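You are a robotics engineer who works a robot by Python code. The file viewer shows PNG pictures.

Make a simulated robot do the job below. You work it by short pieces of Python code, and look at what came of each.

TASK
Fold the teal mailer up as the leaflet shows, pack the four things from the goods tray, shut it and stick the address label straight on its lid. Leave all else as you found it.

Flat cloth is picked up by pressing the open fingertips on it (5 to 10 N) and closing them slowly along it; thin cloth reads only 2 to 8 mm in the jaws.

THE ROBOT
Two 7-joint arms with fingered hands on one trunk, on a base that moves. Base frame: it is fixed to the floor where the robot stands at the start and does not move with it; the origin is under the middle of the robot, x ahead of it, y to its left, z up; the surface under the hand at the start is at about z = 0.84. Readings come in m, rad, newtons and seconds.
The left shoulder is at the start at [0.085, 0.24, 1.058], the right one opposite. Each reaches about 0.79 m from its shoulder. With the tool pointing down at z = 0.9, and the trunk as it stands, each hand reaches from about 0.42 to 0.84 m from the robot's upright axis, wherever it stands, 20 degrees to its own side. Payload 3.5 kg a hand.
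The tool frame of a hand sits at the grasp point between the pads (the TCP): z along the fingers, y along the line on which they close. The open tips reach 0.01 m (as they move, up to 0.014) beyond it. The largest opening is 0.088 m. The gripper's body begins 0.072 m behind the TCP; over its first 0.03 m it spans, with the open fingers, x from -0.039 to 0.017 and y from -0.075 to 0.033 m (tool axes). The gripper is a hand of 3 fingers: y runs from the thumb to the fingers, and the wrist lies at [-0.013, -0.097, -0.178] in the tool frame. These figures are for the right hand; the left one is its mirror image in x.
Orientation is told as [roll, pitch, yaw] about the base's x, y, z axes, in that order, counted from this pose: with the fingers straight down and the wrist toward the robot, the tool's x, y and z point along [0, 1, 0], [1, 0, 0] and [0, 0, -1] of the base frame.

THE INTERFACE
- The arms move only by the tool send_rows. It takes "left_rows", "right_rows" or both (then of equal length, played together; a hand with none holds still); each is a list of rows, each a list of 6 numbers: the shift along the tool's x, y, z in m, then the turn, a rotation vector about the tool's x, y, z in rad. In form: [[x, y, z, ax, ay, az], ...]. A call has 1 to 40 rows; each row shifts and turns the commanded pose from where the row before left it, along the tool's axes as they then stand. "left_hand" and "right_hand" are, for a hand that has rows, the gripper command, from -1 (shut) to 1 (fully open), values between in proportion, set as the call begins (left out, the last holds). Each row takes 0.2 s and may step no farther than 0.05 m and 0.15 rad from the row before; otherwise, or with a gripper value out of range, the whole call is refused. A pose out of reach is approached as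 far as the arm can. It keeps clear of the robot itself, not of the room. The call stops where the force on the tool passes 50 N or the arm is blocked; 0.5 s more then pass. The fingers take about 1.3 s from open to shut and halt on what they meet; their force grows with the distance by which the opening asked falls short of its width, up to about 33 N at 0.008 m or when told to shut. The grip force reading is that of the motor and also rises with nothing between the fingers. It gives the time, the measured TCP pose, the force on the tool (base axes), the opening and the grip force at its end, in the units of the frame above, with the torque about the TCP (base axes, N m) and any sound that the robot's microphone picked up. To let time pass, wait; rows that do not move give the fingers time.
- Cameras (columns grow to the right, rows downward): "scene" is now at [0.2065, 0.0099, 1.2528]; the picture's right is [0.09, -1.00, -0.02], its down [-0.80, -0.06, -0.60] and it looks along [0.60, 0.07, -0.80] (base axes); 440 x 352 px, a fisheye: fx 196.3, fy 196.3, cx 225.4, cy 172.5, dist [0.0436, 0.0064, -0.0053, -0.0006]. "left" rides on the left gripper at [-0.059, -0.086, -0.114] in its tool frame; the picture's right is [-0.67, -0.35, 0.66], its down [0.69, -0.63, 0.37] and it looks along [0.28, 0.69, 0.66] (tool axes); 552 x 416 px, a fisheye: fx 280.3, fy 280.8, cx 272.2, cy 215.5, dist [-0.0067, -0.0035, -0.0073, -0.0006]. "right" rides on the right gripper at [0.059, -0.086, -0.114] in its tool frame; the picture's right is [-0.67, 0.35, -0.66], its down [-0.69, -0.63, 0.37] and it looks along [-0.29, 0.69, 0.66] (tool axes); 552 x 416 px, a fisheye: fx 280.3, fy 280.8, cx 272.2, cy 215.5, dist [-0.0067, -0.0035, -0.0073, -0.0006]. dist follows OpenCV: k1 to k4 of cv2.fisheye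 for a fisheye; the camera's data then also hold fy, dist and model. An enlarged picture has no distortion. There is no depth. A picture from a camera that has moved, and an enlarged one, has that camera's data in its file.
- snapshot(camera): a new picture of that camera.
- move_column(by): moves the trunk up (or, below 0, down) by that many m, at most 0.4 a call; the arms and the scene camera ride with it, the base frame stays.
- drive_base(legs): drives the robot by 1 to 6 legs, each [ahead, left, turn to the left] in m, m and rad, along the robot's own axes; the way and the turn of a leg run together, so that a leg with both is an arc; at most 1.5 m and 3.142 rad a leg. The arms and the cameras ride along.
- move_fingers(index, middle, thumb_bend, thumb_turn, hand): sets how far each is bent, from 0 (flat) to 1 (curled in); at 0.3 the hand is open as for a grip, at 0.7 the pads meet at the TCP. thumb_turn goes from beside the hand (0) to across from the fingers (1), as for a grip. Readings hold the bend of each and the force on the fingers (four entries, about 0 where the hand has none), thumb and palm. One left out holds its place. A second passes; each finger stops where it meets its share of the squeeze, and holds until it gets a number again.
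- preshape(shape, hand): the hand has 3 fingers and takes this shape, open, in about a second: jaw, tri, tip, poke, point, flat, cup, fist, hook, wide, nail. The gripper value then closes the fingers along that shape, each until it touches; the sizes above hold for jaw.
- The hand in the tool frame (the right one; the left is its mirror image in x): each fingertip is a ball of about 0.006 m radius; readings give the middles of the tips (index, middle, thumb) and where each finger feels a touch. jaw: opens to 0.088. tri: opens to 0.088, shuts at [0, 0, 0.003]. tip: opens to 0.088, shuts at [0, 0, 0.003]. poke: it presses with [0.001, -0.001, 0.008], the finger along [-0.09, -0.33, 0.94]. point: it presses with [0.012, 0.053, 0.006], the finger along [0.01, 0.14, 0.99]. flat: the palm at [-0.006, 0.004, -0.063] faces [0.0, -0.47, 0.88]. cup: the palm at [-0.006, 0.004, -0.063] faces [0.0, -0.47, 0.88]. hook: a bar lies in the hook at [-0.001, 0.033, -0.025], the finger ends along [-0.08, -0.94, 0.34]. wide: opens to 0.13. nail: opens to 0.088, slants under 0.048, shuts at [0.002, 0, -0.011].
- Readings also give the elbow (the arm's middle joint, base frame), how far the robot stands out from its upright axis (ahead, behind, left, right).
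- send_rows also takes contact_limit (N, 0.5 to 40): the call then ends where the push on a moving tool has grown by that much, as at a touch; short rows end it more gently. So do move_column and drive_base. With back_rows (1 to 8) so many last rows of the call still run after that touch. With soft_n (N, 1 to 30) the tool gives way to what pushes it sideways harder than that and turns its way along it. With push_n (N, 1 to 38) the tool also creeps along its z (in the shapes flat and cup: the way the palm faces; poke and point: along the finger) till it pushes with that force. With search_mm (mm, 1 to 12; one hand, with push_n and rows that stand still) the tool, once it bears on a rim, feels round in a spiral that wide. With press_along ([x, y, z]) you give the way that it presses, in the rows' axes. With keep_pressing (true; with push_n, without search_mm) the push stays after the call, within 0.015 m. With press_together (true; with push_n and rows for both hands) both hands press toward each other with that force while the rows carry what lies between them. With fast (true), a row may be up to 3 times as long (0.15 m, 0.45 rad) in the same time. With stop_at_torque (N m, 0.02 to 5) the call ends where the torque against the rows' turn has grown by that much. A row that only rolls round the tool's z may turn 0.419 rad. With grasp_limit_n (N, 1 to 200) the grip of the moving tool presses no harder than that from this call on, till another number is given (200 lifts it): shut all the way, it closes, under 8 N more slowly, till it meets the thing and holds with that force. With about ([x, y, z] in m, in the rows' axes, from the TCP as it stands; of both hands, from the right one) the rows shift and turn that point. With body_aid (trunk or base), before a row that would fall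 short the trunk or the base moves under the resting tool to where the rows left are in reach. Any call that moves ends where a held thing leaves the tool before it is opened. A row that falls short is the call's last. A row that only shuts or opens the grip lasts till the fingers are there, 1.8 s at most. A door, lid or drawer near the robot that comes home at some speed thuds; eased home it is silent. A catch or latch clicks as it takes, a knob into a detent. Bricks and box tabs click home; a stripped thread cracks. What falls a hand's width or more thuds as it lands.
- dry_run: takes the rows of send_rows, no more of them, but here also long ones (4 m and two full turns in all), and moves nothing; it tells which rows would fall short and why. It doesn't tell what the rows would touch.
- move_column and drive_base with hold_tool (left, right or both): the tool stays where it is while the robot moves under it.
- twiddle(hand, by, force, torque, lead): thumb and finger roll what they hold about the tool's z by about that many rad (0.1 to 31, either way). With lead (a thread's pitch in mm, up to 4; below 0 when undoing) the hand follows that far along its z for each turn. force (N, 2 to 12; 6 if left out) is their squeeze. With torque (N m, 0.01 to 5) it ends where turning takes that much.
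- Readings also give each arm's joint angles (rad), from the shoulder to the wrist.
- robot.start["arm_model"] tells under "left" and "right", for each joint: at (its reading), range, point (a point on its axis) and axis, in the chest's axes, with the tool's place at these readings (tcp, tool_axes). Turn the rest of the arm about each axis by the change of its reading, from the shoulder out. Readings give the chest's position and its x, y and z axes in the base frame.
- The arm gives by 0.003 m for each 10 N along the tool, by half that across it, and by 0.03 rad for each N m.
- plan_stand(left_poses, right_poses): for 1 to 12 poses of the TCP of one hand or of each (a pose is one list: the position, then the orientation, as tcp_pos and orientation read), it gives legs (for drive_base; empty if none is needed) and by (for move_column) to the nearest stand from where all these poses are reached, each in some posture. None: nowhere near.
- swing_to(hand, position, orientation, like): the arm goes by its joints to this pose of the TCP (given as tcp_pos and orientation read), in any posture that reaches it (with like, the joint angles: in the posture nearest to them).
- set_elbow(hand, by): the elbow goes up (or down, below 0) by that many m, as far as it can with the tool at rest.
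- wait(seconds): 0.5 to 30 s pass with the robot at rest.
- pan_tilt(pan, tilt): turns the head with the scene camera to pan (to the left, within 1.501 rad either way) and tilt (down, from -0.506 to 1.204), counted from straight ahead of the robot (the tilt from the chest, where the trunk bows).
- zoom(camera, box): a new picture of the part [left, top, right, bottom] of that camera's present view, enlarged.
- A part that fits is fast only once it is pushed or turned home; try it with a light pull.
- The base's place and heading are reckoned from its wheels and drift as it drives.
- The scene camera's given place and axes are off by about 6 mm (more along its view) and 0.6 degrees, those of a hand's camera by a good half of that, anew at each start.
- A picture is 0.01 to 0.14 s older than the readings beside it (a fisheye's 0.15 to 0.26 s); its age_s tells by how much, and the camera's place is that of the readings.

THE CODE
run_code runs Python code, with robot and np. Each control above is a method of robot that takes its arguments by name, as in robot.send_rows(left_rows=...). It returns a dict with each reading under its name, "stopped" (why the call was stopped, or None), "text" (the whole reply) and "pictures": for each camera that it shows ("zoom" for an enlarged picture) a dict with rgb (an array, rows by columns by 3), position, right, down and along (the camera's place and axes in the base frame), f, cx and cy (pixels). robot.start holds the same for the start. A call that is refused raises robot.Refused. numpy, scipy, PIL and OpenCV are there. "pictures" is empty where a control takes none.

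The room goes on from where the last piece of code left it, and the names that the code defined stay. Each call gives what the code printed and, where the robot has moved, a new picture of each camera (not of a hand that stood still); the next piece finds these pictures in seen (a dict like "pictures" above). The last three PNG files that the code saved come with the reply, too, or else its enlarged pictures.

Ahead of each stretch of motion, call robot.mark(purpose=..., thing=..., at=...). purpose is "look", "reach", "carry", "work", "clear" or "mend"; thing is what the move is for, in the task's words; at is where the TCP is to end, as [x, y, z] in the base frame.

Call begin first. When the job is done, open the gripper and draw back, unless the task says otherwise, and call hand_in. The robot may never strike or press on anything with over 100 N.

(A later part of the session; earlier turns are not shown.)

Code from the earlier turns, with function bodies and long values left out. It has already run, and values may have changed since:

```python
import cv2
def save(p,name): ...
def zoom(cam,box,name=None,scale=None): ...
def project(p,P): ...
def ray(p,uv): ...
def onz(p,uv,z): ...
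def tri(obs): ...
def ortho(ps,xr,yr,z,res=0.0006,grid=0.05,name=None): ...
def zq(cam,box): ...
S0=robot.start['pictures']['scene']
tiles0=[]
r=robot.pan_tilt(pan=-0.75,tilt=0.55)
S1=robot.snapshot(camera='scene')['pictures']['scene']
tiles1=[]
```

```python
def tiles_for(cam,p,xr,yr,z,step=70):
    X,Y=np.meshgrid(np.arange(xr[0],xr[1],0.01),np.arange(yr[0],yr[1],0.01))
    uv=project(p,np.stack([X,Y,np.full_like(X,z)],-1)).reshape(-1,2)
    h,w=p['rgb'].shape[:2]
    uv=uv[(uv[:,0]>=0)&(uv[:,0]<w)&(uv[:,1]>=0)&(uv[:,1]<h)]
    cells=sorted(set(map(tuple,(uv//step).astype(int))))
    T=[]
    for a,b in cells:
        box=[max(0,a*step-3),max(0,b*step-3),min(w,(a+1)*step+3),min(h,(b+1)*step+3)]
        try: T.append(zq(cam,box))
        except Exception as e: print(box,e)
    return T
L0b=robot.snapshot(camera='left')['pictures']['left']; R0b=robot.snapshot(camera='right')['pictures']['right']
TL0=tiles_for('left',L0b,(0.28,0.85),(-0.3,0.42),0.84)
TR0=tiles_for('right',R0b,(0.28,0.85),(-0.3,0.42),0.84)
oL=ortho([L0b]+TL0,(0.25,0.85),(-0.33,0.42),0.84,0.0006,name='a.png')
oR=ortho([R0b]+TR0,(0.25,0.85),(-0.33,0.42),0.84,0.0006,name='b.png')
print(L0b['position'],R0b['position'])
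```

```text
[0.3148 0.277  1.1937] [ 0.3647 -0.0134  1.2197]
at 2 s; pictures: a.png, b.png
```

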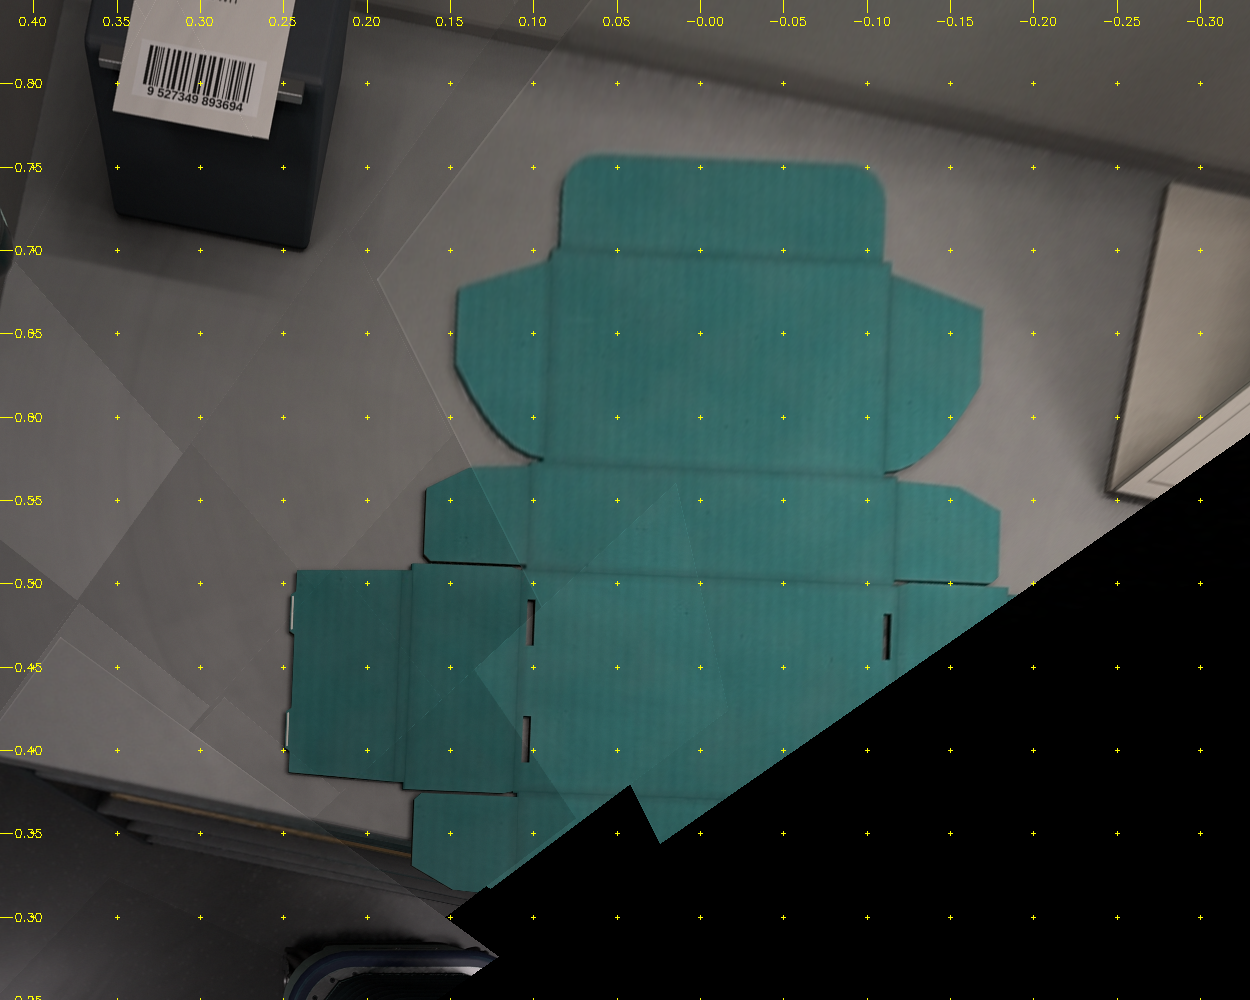

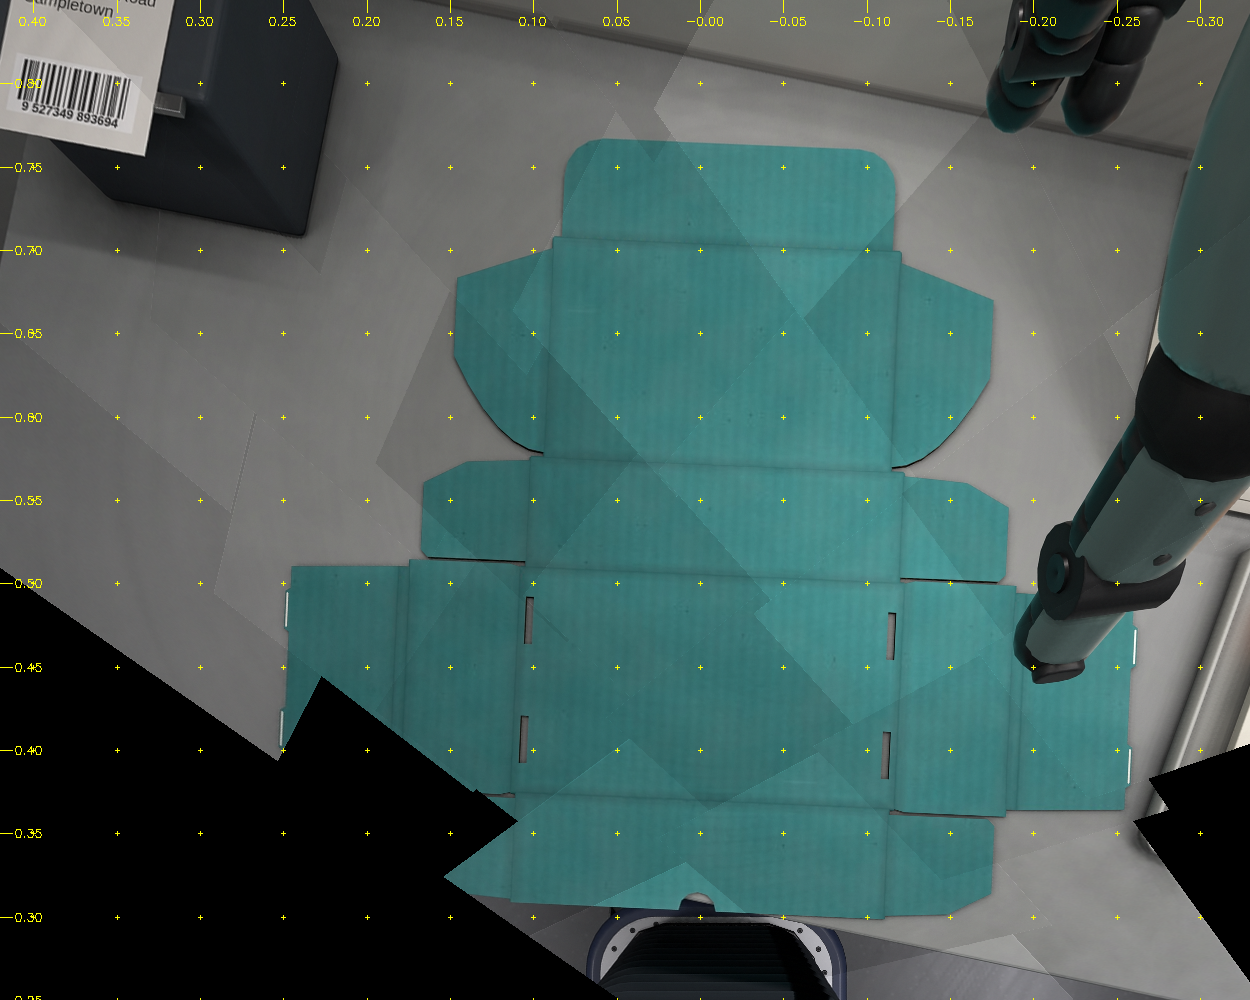

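```python
import json
print(json.dumps(robot.start['arm_model'],default=lambda a:np.round(a,4).tolist()))
p=zoom('right',[190,290,290,390],'a.png',1.5)
p=zoom('right',[260,150,380,270],'b.png',1.5)
p=zoom('scene',[20,60,130,190],'c.png',2)
```

```text
{"left": {"at": [0.16406, 1.74673, 0.79971, 2.21988, 2.29232, -1.89787, 1.41232], "range": [[-1.15192, 2.96706], [-0.40143, 2.56563], [-2.56563, 2.56563], [0.03491, 2.51327], [-2.86234, 2.86234], [-2.86234, 2.86234], [-3.00197, 3.00197]], "point": [[0.0364, 0.172, 0.0008], [0.0396, 0.2393, 0.0011], [0.0414, 0.3282, 0.0171], [0.0619, 0.531, 0.0779], [0.1127, 0.4851, 0.1451], [0.1985, 0.3452, 0.2492], [0.2414, 0.3452, 0.2149]], "axis": [[0.0012, -0.9551, -0.2964], [0.9861, -0.0482, 0.1591], [-0.0194, -0.9839, -0.1776], [0.8222, 0.0854, -0.5627], [-0.4414, 0.7198, -0.5358], [-0.9247, -0.1367, -0.3554], [-0.7809, -0.0011, 0.6247]], "slides": [false, false, false, false, false, false, false], "tcp": [0.3364, 0.3327, 0.1009], "tool_axes": [[-0.0005, 1.0, 0.0011], [0.9689, 0.0002, 0.2477], [0.2477, 0.0012, -0.9688]]}, "right": {"at": [2.32844, 1.09397, -1.31074, 2.07747, -2.15793, 1.91585, -2.25182], "range": [[-1.15192, 2.96706], [-0.40143, 2.56563], [-2.56563, 2.56563], [0.03491, 2.51327], [-2.86234, 2.86234], [-2.86234, 2.86234], [-3.00197, 3.00197]], "point": [[0.0365, -0.174, 0.0004], [0.0509, -0.2315, 0.0325], [0.0967, -0.2803, 0.0932], [0.2129, -0.3697, 0.2474], [0.2335, -0.2802, 0.2752], [0.2405, -0.0862, 0.2853], [0.2834, -0.0861, 0.2509]], "axis": [[-0.0007, -0.9556, 0.2946], [0.6894, -0.2139, -0.6921], [0.5073, -0.5395, 0.672], [-0.7992, -0.0028, 0.6011], [0.0357, 0.998, 0.0521], [-0.0313, 0.546, -0.8372], [0.78, 0.0013, -0.6258]], "slides": [false, false, false, false, false, false, false], "tcp": [0.3782, -0.0733, 0.1368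], "tool_axes": [[-0.0008, 1.0, 0.001], [0.9692, 0.0005, 0.2463], [0.2463, 0.0012, -0.9692]]}}
4.15 times; it has an f, cx and cy of its own 1162.3 437.9 -316.7
4.30 times; it has an f, cx and cy of its own 1204.4 53.5 302.1
0.98 times; it has an f, cx and cy of its own 193.1 414.0 414.0
at 2 s; pictures: a.png, b.png, c.png
```

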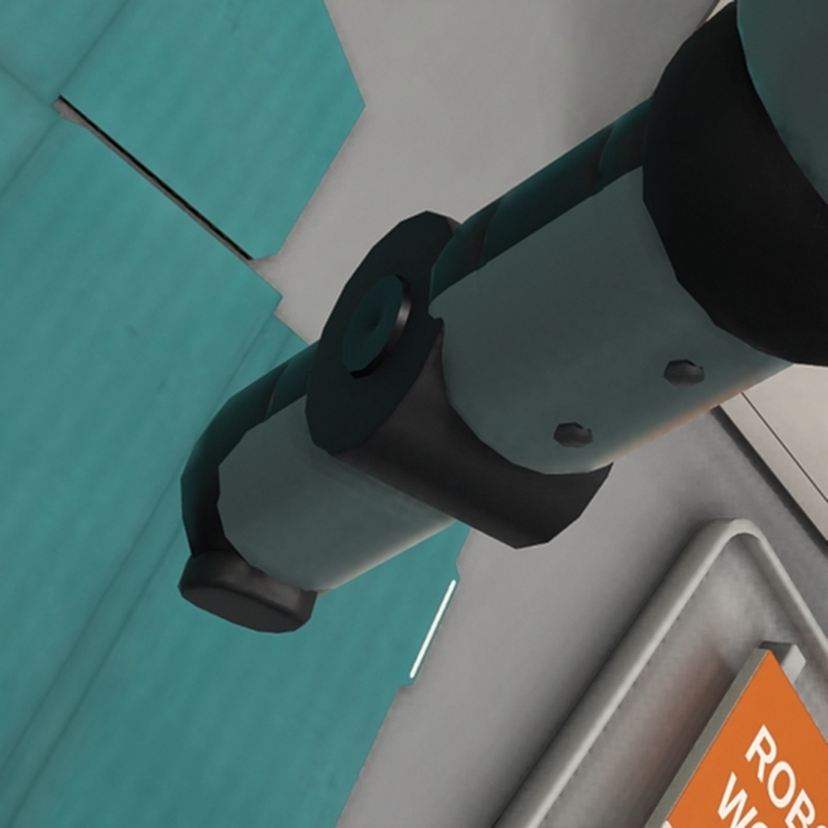

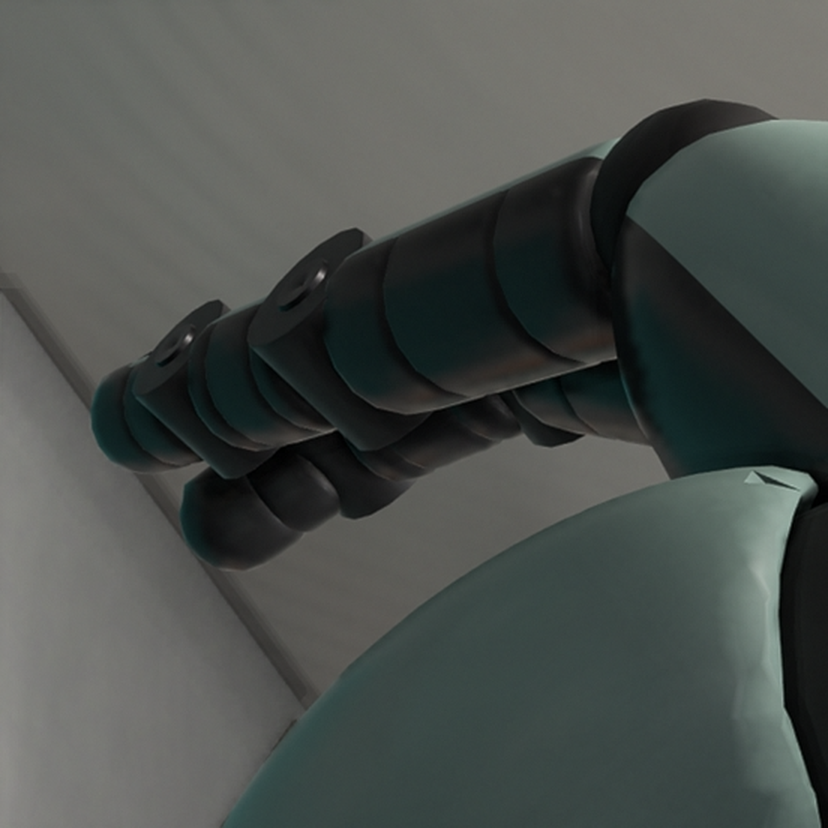

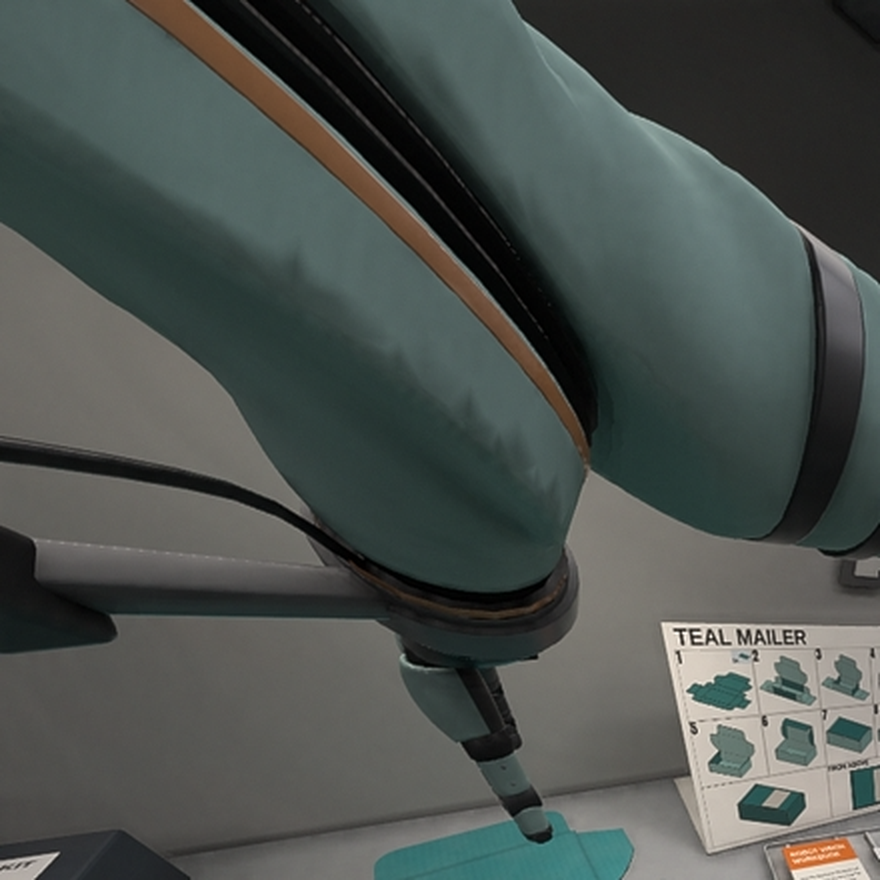

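```python
from scipy.spatial.transform import Rotation as Rot, Slerp
from scipy.interpolate import CubicSpline, PchipInterpolator
np.set_printoptions(precision=4,suppress=True,linewidth=160)
RB=np.array([[0,1,0],[1,0,0],[0,0,-1]],float).T
D=np.pi/180
def o2R(o): return Rot.from_euler('xyz',o).as_matrix()@RB
def R2o(R): return Rot.from_matrix(R@RB.T).as_euler('xyz')
def Rx(a): return Rot.from_euler('x',a).as_matrix()
def Ry(a): return Rot.from_euler('y',a).as_matrix()
def Rz(a): return Rot.from_euler('z',a).as_matrix()
ST={'r':r}
def meas(h,r=None):
    r=r or ST['r']; return np.array(r[h+'_tcp_pos']),o2R(r[h+'_orientation'])
CMD={h:meas(h) for h in ('left','right')}
def sync(h=None):
    for k in ([h] if h else ['left','right']): CMD[k]=meas(k)
def show(r,hands=('left','right')):
    print('t',r['t'],'stopped',r['stopped'])
    for h in hands:
        print(' ',h,'p',np.array(r[h+'_tcp_pos']),'o',np.round(np.array(r[h+'_orientation'])/D,1),'F',r[h+'_force'],'T',r[h+'_ft_torque'],'op',r[h+'_opening'],'gf',r[h+'_grip_force'],'ff',r[h+'_finger forces'],'q',np.round(r[h+'_joint angles'],2))
    known=('t:','left_','right_','trunk travel','robot x','stands out','chest','head pan')
    for l in r['text'].split('\n'):
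        if not l.startswith(known) or 'touch' in l: print('  >>',l)
def upd(r,quiet=False):
    ST['r']=r
    if not quiet: show(r)
    return r
def rows_from(start,poses):
    p,R=start; rows=[]
    for q,Q in poses:
        rows.append(list(R.T@(q-p))+list(Rot.from_matrix(R.T@Q).as_rotvec())); p,R=q,Q
    return [[float(x) for x in w] for w in rows]
def dense(start,wps,smooth=True,N=400,vs=0.04,ws=0.12):
    P=np.array([start[0]]+[w[0] for w in wps]); Rs=Rot.from_matrix([start[1]]+[w[1] for w in wps])
    d=np.maximum(np.linalg.norm(np.diff(P,axis=0),axis=1)/vs,(Rs[:-1].inv()*Rs[1:]).magnitude()/ws)+1e-6
    s=np.r_[0,np.cumsum(d)]; t=np.linspace(0,s[-1],N)
    PP=PchipInterpolator(s,P)(t) if (smooth and len(P)>2) else np.stack([np.interp(t,s,P[:,i]) for i in range(3)],1)
    RR=Slerp(s,Rs)(np.clip(t,0,s[-1]))
    c=np.r_[0,np.cumsum(np.maximum(np.linalg.norm(np.diff(PP,axis=0),axis=1)/vs,(RR[:-1].inv()*RR[1:]).magnitude()/ws)+1e-9)]
    return PP,RR,c
def sample(dn,n,ease=True):
    PP,RR,c=dn
    w=np.ones(n)
    if ease and n>=4: w[0]=0.6; w[-1]=0.45
    if ease and n>=7: w[-2]=0.8
    f=np.clip(np.cumsum(w)/w.sum()*c[-1],0,c[-1])
    P=np.stack([np.interp(f,c,PP[:,i]) for i in range(3)],1); R=Slerp(c,RR)(f).as_matrix()
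    return list(zip(P,R))
def plan(left=None,right=None,vs=0.04,ws=0.12,n=None,smooth=True,ease=True,start=None):
    start=start or CMD
    dn={h:dense(start[h],w,smooth,vs=vs,ws=ws) for h,w in (('left',left),('right',right)) if w is not None}
    need=max(d[2][-1] for d in dn.values())
    if n is None: n=max(1,int(np.ceil(need+(1.2 if (ease and need>3) else 0))))
    return {h:sample(d,n,ease) for h,d in dn.items()}
def send(ps,quiet=False,hold=0,**kw):
    n=len(next(iter(ps.values())))
    ps={h:p+[p[-1]]*hold for h,p in ps.items()}; n+=hold
    for i in range(0,n,40):
        a={h+'_rows':rows_from(CMD[h],p[i:i+40]) for h,p in ps.items()}
        r=robot.send_rows(**a,**kw); ST['r']=r
        for h,p in ps.items():
            CMD[h]=p[i:i+40][-1]
            if r['stopped'] or 'push_n' in kw or 'soft_n' in kw: sync(h)
        if r['stopped']: break
    if not quiet: show(r,tuple(ps))
    for h in ps:
        e=meas(h)[0]-CMD[h][0]; ea=Rot.from_matrix(meas(h)[1]@CMD[h][1].T).magnitude()
        if np.linalg.norm(e)>0.002 or ea>0.02: print('  off',h,e,round(ea,3))
    return r
def go(left=None,right=None,vs=0.04,ws=0.12,n=None,smooth=True,ease=True,**kw):
    return send(plan(left,right,vs,ws,n,smooth,ease),**kw)
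def dry(left=None,right=None,**kw):
    ps=plan(left,right,**kw)
    n=len(next(iter(ps.values())))
    if n>40: ps=plan(left,right,n=40,**kw)
    t=robot.dry_run(**{h+'_rows':rows_from(CMD[h],p) for h,p in ps.items()})['text']
    print('dry:',t); return t
AM=robot.start['arm_model']
def fk(h,q,chest=None):
    m=AM[h]; T=np.eye(4); pts=[]
    for i in range(7):
        a=np.array(m['axis'][i]); p=np.array(m['point'][i]); R=Rot.from_rotvec(a*(q[i]-m['at'][i])).as_matrix()
        pts.append(T[:3,:3]@p+T[:3,3])
        E=np.eye(4);E[:3,:3]=R;E[:3,3]=p-R@p; T=T@E
    cp,cR=chest or (np.array(ST['r']['chest position']),np.array(ST['r']['chest axes']).T)
    return cp+cR@(T[:3,:3]@np.array(m['tcp'])+T[:3,3]),cR@T[:3,:3]@np.array(m['tool_axes']).T,np.array(pts)@cR.T+cp
for h in CMD:
    p,R,pts=fk(h,r[h+'_joint angles']); print(p,CMD[h][0],R2o(R)); print(pts)
    print(np.linalg.norm(pts[3]-pts[1]),np.linalg.norm(pts[5]-pts[3]))
def pose6(p,o): return list(p)+list(o)
print(robot.plan_stand(left_poses=[pose6([0.34,0.09,0.86],[0,-0.5,0]),pose6([0.44,0.22,0.86],[0,0,-1.57]),pose6([0.55,0.12,0.86],[0,0,-0.7])],
  right_poses=[pose6([0.40,-0.04,0.85],[0,0,0.6]),pose6([0.43,-0.22,0.86],[0,0,1.57]),pose6([0.6,-0.12,0.86],[0,0,0.7])])['text'])
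```

```text
[0.3971 0.3338 1.0832] [0.3996 0.3344 1.0811] [-0.0008 -0.0021  0.0003]
[[0.0821 0.1734 1.0595]
 [0.0853 0.2407 1.059 ]
 [0.0909 0.3296 1.074 ]
 [0.1257 0.5324 1.1278]
 [0.1913 0.4866 1.1806]
 [0.2998 0.3467 1.2608]
 [0.333  0.3466 1.217 ]]
0.3024670353887505 0.28727097325343975
[ 0.4467 -0.0719  1.1072] [ 0.4494 -0.0704  1.1041] [-0.0015  0.0008  0.001 ]
[[ 0.0821 -0.1726  1.0594]
 [ 0.1039 -0.2301  1.0871]
 [ 0.1632 -0.2788  1.1347]
 [ 0.3138 -0.3679  1.2558]
 [ 0.3407 -0.2784  1.2775]
 [ 0.35   -0.0843  1.2852]
 [ 0.3831 -0.0843  1.2413]]
0.3025334189499138 0.28735256784421404
legs: []
by: 0.1
at 2 s; pictures: scene
```

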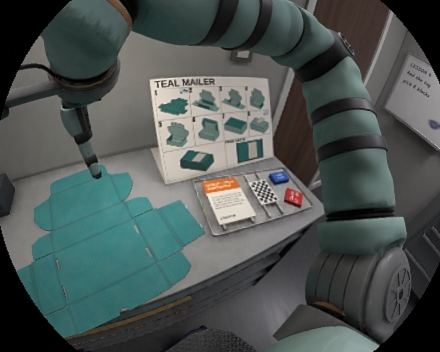

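```python
robot.mark(purpose='reach',thing='teal mailer',at=[0.34,-0.07,1.104])
r=upd(robot.drive_base(legs=[[-0.11,0,0]])); sync()
print(r['robot x, y, heading'])
r=upd(robot.pan_tilt(pan=0.0,tilt=0.55),True); sync()
r=upd(robot.preshape(shape='nail',hand='left')); sync()
print(r['left_fingertips'],r['left_bend'])
```

```text
t 3.4 stopped None
  left p [0.2892 0.3347 1.0789] o [-0.1  0.1  0.1] F [0.7, 0.3, -0.6] T [0.04, 0.02, 0.01] op 0.088 gf 0.1 ff [0.0, 0.0, 0.0, 0.0, 0.1, 0.1] q [ 0.16  1.75  0.8   2.22  2.29 -1.9   1.41]
  right p [ 0.3405 -0.0693  1.1051] o [-0.2  0.2  0.1] F [-0.1, -0.7, -0.4] T [-0.03, -0.02, 0.03] op 0.0875 gf 0.1 ff [0.0, 0.0, 0.0, 0.1, 0.1, 0.0] q [ 2.33  1.09 -1.31  2.08 -2.16  1.92 -2.25]
[-0.1093, -0.0019, 0.003]
t 5.8 stopped None
  left p [0.2889 0.3347 1.0792] o [-0.1  0.1  0.1] F [-0.3, -0.8, -0.1] T [0.01, 0.0, -0.02] op 0.0861 gf 0.0 ff [0.1, 0.1, 0.0, 0.1, 0.0, 0.0] q [ 0.16  1.75  0.8   2.22  2.29 -1.9   1.41]
  right p [ 0.3401 -0.0693  1.1055] o [-0.2  0.1  0.1] F [-0.3, 0.3, -0.8] T [-0.01, 0.01, 0.01] op 0.0875 gf 0.0 ff [0.1, 0.0, 0.0, 0.0, 0.1, 0.1] q [ 2.33  1.09 -1.31  2.08 -2.16  1.92 -2.25]
[[0.0003, 0.0484, 0.0014], [0.0079, -0.0025, -0.0351], [0.0004, -0.0499, 0.0011]] [0.31, 0.9, 0.3, 0.97]
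at 6 s; pictures: scene, right, left
```

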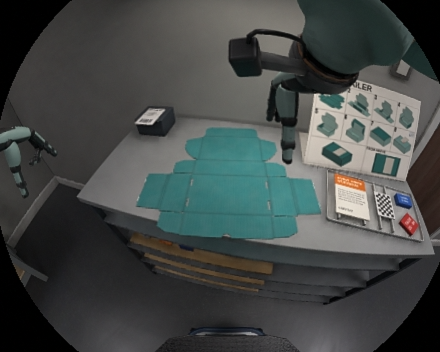

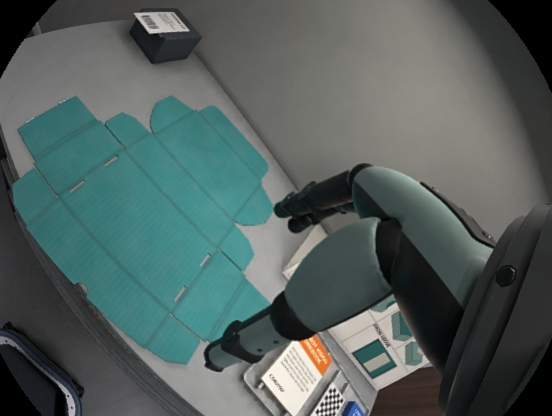

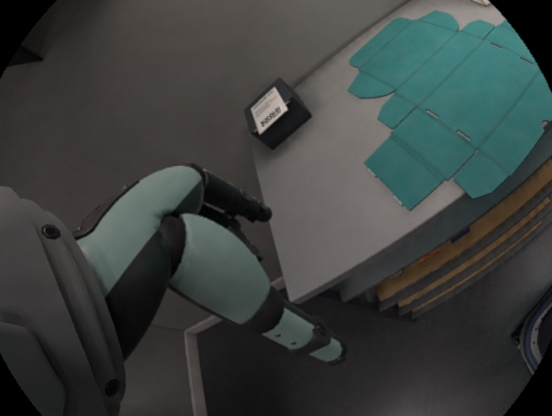

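```python
def planeview(ps,O,A,B,ar,br,res,name=None,grid=0.01,lab=2):
    # picture with A to the right and B up
    a=np.arange(ar[0],ar[1],res); b=np.arange(br[1],br[0],-res)
    P=np.asarray(O)+a[None,:,None]*np.asarray(A)+b[:,None,None]*np.asarray(B)
    out=np.zeros(P.shape[:2]+(3,),np.uint8)
    for p in ps:
        uv=project(p,P).astype(np.float32); h,w=p['rgb'].shape[:2]
        ok=(uv[...,0]>=0)&(uv[...,0]<=w-1)&(uv[...,1]>=0)&(uv[...,1]<=h-1); uv=np.nan_to_num(uv)
        out[ok]=cv2.remap(np.ascontiguousarray(p['rgb']),uv[...,0],uv[...,1],cv2.INTER_CUBIC)[ok]
    if grid:
        for i in range(int(np.ceil(ar[0]/grid)),int(np.floor(ar[1]/grid))+1):
            c=int(round((i*grid-ar[0])/res))
            if i%lab==0: cv2.putText(out,'%d'%round(i*grid*1000),(c-12,14),0,0.4,(255,255,0),1)
            for j in range(int(np.ceil(br[0]/grid)),int(np.floor(br[1]/grid))+1):
                rr=int(round((br[1]-j*grid)/res)); cv2.drawMarker(out,(c,rr),(255,255,0),cv2.MARKER_CROSS,3,1)
        for j in range(int(np.ceil(br[0]/grid)),int(np.floor(br[1]/grid))+1):
            if j%lab==0: cv2.putText(out,'%d'%round(j*grid*1000),(2,int(round((br[1]-j*grid)/res))+4),0,0.4,(255,255,0),1)
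    if name: save(out,name)
    return out
def snap(cam): return robot.snapshot(camera=cam)['pictures'][cam]
def tiles_pts(cam,p,P,step=60):
    uv=project(p,np.asarray(P).reshape(-1,3)); h,w=p['rgb'].shape[:2]
    uv=uv[(uv[:,0]>=0)&(uv[:,0]<w)&(uv[:,1]>=0)&(uv[:,1]<h)]
    T=[]
    for a,b in sorted(set(map(tuple,(uv//step).astype(int)))):
        try: T.append(zq(cam,[max(0,a*step-4),max(0,b*step-4),min(w,(a+1)*step+4),min(h,(b+1)*step+4)]))
        except Exception as e: pass
    return T
def pview(cam,O,A,B,ar,br,res,name,step=60,**kw):
    p=snap(cam)
    a=np.linspace(*ar,30); b=np.linspace(*br,30)
    P=np.asarray(O)+a[None,:,None]*np.asarray(A)+b[:,None,None]*np.asarray(B)
    T=tiles_pts(cam,p,P,step)
    planeview([p]+T,O,A,B,ar,br,res,name,**kw); return [p]+T
p,R=meas('left')
_=pview('scene',p,R[:,1],-R[:,2],(-0.14,0.09),(-0.03,0.2),0.00025,'a.png',step=30)
Rn=snap('right'); TR1=tiles_for('right',Rn,(0.28,0.85),(-0.3,0.42),0.84)
_=ortho([Rn]+TR1,(0.25,0.85),(-0.33,0.42),0.84,0.0006,name='b.png')
Sn=snap('scene'); TS1=tiles_for('scene',Sn,(0.28,0.85),(-0.3,0.42),0.84,55)
_=ortho([Sn]+TS1,(0.25,0.85),(-0.33,0.42),0.84,0.0006,name='c.png')
Ln=snap('left'); TL1=tiles_for('left',Ln,(0.28,0.85),(-0.3,0.42),0.84)
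```

```text
at 6 s; pictures: a.png, b.png, c.png
```

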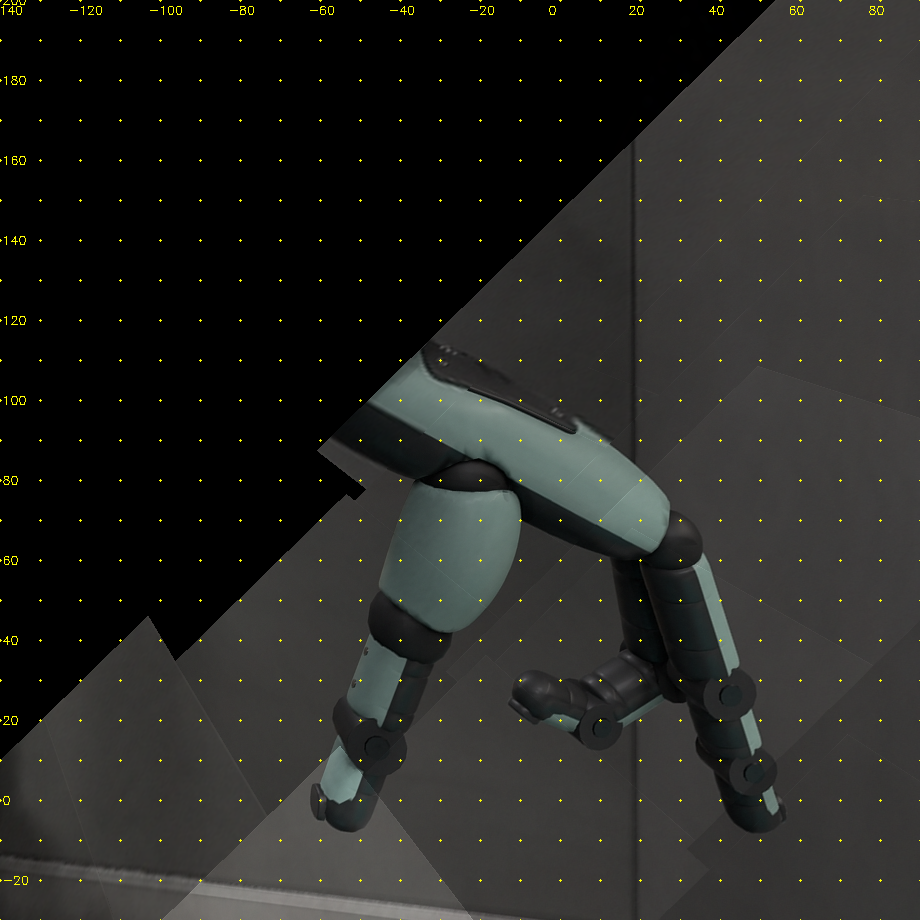

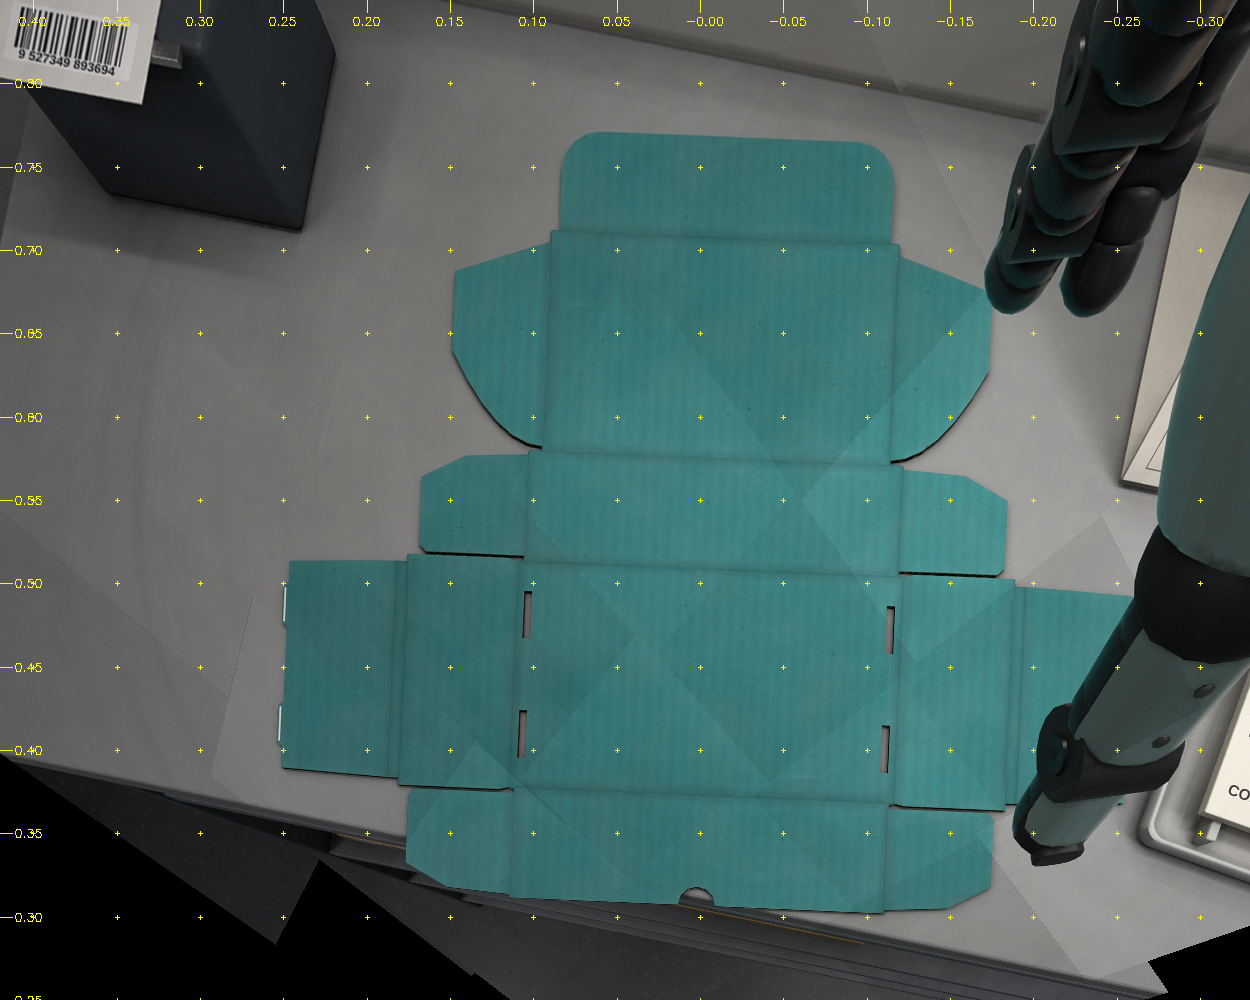

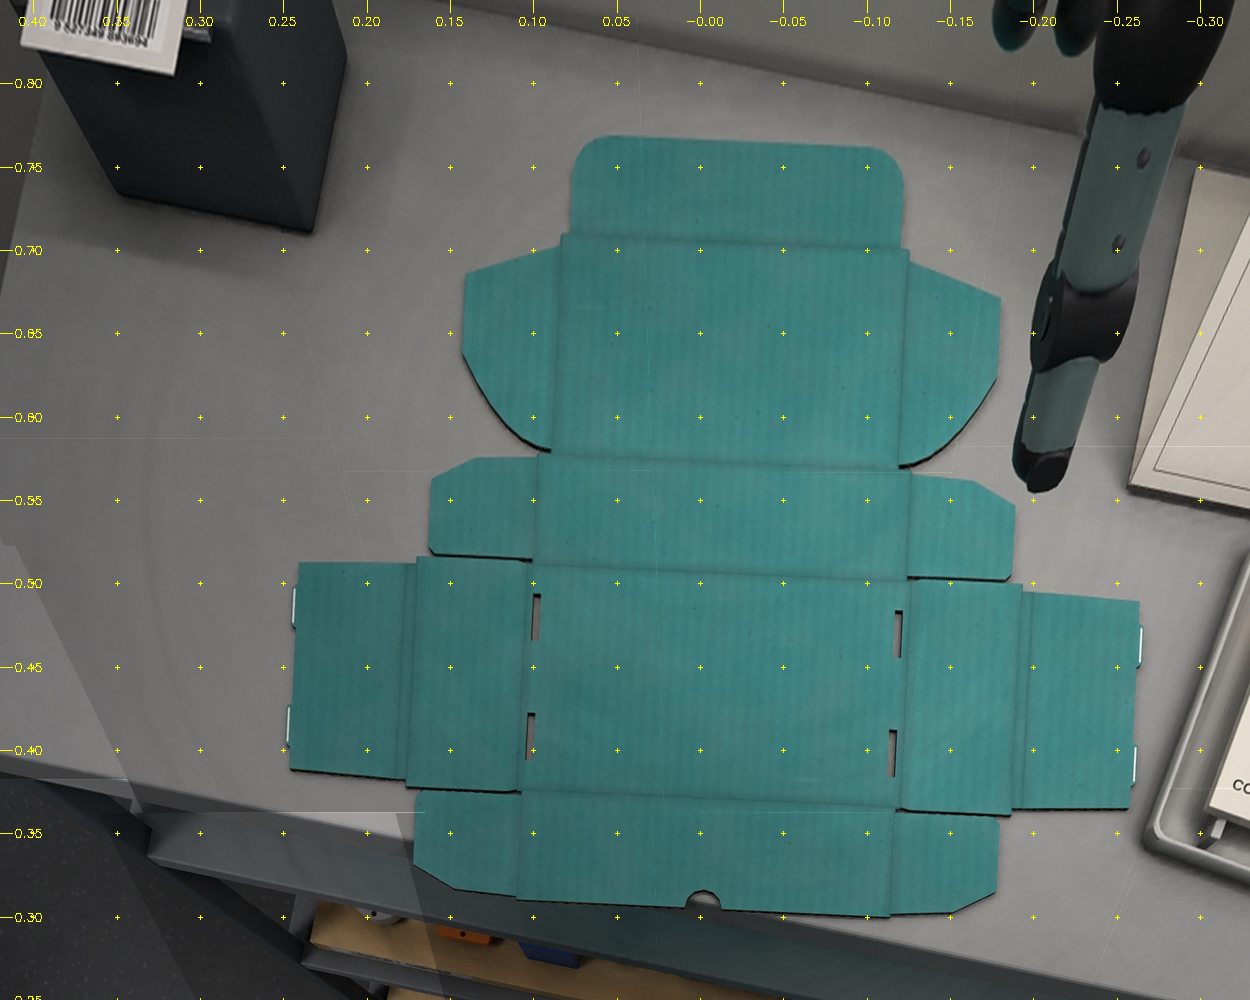

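```python
from scipy.optimize import least_squares
XR=(0.25,0.85);YR=(-0.33,0.42);RES=0.0006
views=[('scene',0,[S0]+tiles0),('left',0,[L0b]+TL0),('right',0,[R0b]+TR0),('scene',1,[Sn]+TS1),('left',1,[Ln]+TL1),('right',1,[Rn]+TR1)]
orth=[ortho(v[2],XR,YR,0.84,RES,grid=0) for v in views]
def feat(im):
    f=im.astype(np.float32); s=f.sum(2)+1
    return cv2.GaussianBlur(((f[...,1]+f[...,2]-2*f[...,0])/s).astype(np.float32),(0,0),1.2)
F=[feat(o) for o in orth]
ref=3
pts=[(590,143),(893,158),(562,236),(908,252),(466,273),(1001,298),(463,354),(997,378),(475,458),(431,478),(432,552),(973,481),(1015,505),(1012,578),(417,558),(299,563),(290,769),(406,786),(1022,585),(1140,602),(1128,808),(414,864),(455,888),(997,893),(955,911),(703,893),(537,617),(531,736),(898,634),(892,753)]
obs=[]
for k,(c,rr) in enumerate(pts):
    hw=30 if k>=26 else 18
    T=F[ref][rr-hw:rr+hw+1,c-hw:c+hw+1]
    for i in range(len(views)):
        m=26; W=F[i][rr-hw-m:rr+hw+m+1,c-hw-m:c+hw+m+1]
        M=cv2.matchTemplate(W,T,cv2.TM_CCOEFF_NORMED); _,mx,_,(a,b)=cv2.minMaxLoc(M)
        if mx<0.93 or a in(0,2*m) or b in(0,2*m): continue
        if (orth[i][rr+b-m-hw:rr+b-m+hw,c+a-m-hw:c+a-m+hw].sum(2)==0).any(): continue
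        da=(M[b,a-1]-M[b,a+1])/(2*(M[b,a-1]-2*M[b,a]+M[b,a+1])); db=(M[b-1,a]-M[b+1,a])/(2*(M[b-1,a]-2*M[b,a]+M[b+1,a]))
        P=np.array([XR[1]-(rr+b+db-m)*RES,YR[1]-(c+a+da-m)*RES,0.84])
        p=views[i][2][0]; Rc=np.array([p['right'],p['down'],p['along']]).T
        d=Rc.T@(P-p['position']); obs.append((i,k,d/np.linalg.norm(d)))
print(len(obs),[sum(o[0]==i for o in obs) for i in range(6)])
cams=['scene','left','right']
P0=np.array([[XR[1]-rr*RES,YR[1]-c*RES] for c,rr in pts])
def resid(x,full=False):
    ce=x[:18].reshape(3,6); od=x[18:21]; z=x[21]; vn=x[22:22+18].reshape(6,3); P=x[40:].reshape(-1,2); out=[]
    pose=[]
    for i,(cn,st,T) in enumerate(views):
        p=T[0]; e=ce[cams.index(cn)]; Rc=np.array([p['right'],p['down'],p['along']]).T
        o=p['position']+Rc@e[:3]; Rc=Rc@Rot.from_rotvec(e[3:]+vn[i]).as_matrix()
        if st==0: o=Rz(od[2])@o+[od[0],od[1],0]; Rc=Rz(od[2])@Rc
        pose.append((o,Rc))
    for i,k,d in obs:
        o,Rc=pose[i]; w=Rc@d; Q=o+w*(z-o[2])/w[2]; out+=list((Q[:2]-P[k])/0.0005)
    if full: return np.array(out)*0.5
    sg=np.array([[.004,.004,.007,.006,.006,.006],[.002,.002,.004,.0035,.0035,.0035],[.002,.002,.004,.0035,.0035,.0035]])
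    return np.r_[out,(ce/sg).ravel(),od/[0.003,0.003,0.004],vn.ravel()/0.0013]
x0=np.r_[np.zeros(21),0.84,np.zeros(18),P0.ravel()]
sol=least_squares(resid,x0,loss='soft_l1',x_scale=0.001)
x=sol.x; print(x[:18].reshape(3,6),x[18:21],x[21]); print('rms mm',resid(x,True).std())
cov=np.linalg.inv(sol.jac.T@sol.jac); print('sd z',np.sqrt(cov[21,21]),np.sqrt(cov[40,40]),np.sqrt(cov[41,41]))
print(x[40:].reshape(-1,2)-P0)
```

```text
138 [25, 18, 22, 22, 24, 27]
[[-0.0035 -0.0021  0.0063 -0.0018 -0.0042 -0.0021]
 [ 0.0005 -0.0003 -0.0033  0.0079 -0.0053  0.0001]
 [-0.0024 -0.      0.0025 -0.0004 -0.0014  0.0011]] [-0.     -0.0002  0.0007] 0.8467735035413033
rms mm 0.25683644850988946
sd z 0.005668670285755396 0.008106708227370047 0.0024289800037818046
[[-0.0116  0.0046]
 [-0.0112  0.0093]
 [-0.0101  0.0044]
 [-0.0095  0.0096]
 [-0.0097  0.0027]
 [-0.0086  0.0107]
 [-0.0085  0.0026]
 [-0.0073  0.0107]
 [-0.0068  0.0025]
 [-0.0064  0.0018]
 [-0.0051  0.0018]
 [-0.0056  0.0098]
 [-0.0051  0.0105]
 [-0.0039  0.0102]
 [-0.005   0.0016]
 [-0.0053 -0.0004]
 [-0.0026 -0.0008]
 [-0.0017  0.0008]
 [-0.0038  0.0104]
 [-0.0035  0.012 ]
 [-0.0005  0.0114]
 [-0.0007  0.0004]
 [-0.0003  0.0004]
 [ 0.0011  0.0092]
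 [ 0.001   0.0093]
 [ 0.0005  0.0046]
 [-0.0042  0.0033]
 [-0.0019  0.0028]
 [-0.0029  0.0085]
 [-0.0007  0.0081]]
at 6 s; pictures: none, as the robot has not moved
```

```python
_=ortho([Sn]+TS1,(0.26,0.42),(-0.1,0.28),0.84,0.0003,grid=0.02,name='a.png')
_=ortho([Ln]+TL1,(0.26,0.42),(-0.1,0.28),0.84,0.0003,grid=0.02,name='b.png')
```

```text
at 6 s; pictures: a.png, b.png
```

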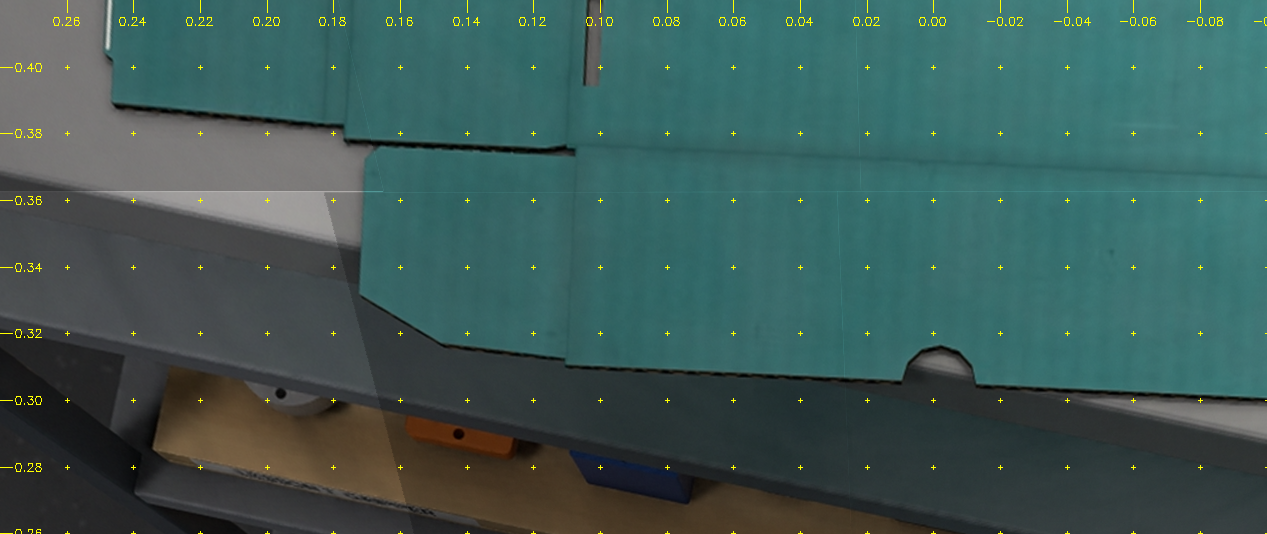

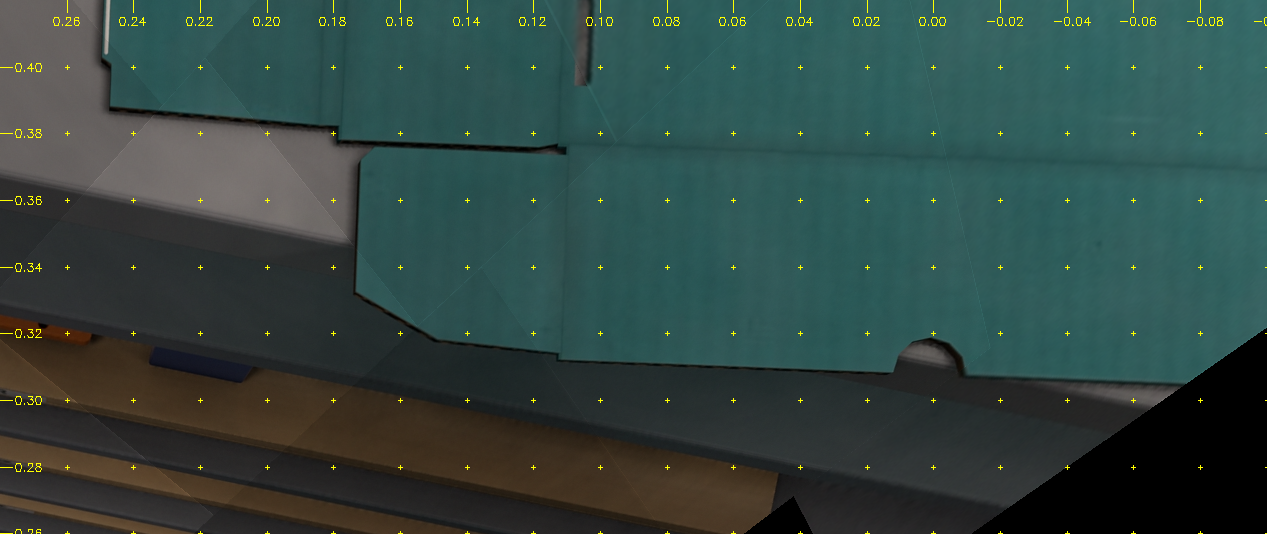

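```python
BX={'c':np.array([0.438,-0.003,0.841]),'yaw':-0.047}
def W(u,v,w): return BX['c']+Rz(BX['yaw'])@np.array([u,v,w],float)
def Bc(P): return (np.asarray(P)-BX['c'])@Rz(BX['yaw'])
def RT(yaw=0,pitch=0,roll=0):
    # degrees, in the box frame. pitch>0: fingers point ahead (wrist low); roll>0: fingers point to the hand's left
    return Rz(BX['yaw']+yaw*D)@Ry(-pitch*D)@Rx(roll*D)@RB
def PT(uvw,R,tip=(0,0,0)): return (W(*uvw)-R@np.asarray(tip,float),R)
Rr=RT(60); Rl=RT(-20,35)
thumbN=np.array([0,-0.028,-0.005])
dry(right=[PT((0.008,-0.03,0.03),Rr)])
dry(left=[(np.array([0.27,0.27,1.0]),RT(-8,12)),PT((-0.16,0.09,-0.012),Rl,thumbN),PT((-0.125,0.09,-0.012),Rl,thumbN),PT((-0.1,0.09,0.045),Rl,thumbN),PT((-0.045,0.09,0.05),Rl,thumbN)])
```

```text
dry: right hand would fall short: row 10 (row 10: joint 7 at its end (1 is at the shoulder); short by 0.003 m and 0.017 rad; another posture of the arm reaches the last pose; with body_aid the robot looks for a place from which the rows are in reach)
right fingertips at the last pose, as now bent (base frame): [[0.465, 0.009, 0.87], [0.478, 0.002, 0.868], [0.416, -0.077, 0.87]]
dry: left hand would fall short: row 3, 4, 5, 6, 7, 8, 9, 10 (row 3: joint 4 at its end (1 is at the shoulder); short by 0.022 m and 0.052 rad; another posture of the arm reaches the last pose; with body_aid the robot looks for a place from which the rows are in reach)
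left fingertips at the last pose, as now bent (base frame): [[0.458, 0.064, 0.931], [0.403, 0.094, 0.932], [0.384, 0.095, 0.875]]
at 6 s; pictures: scene
```

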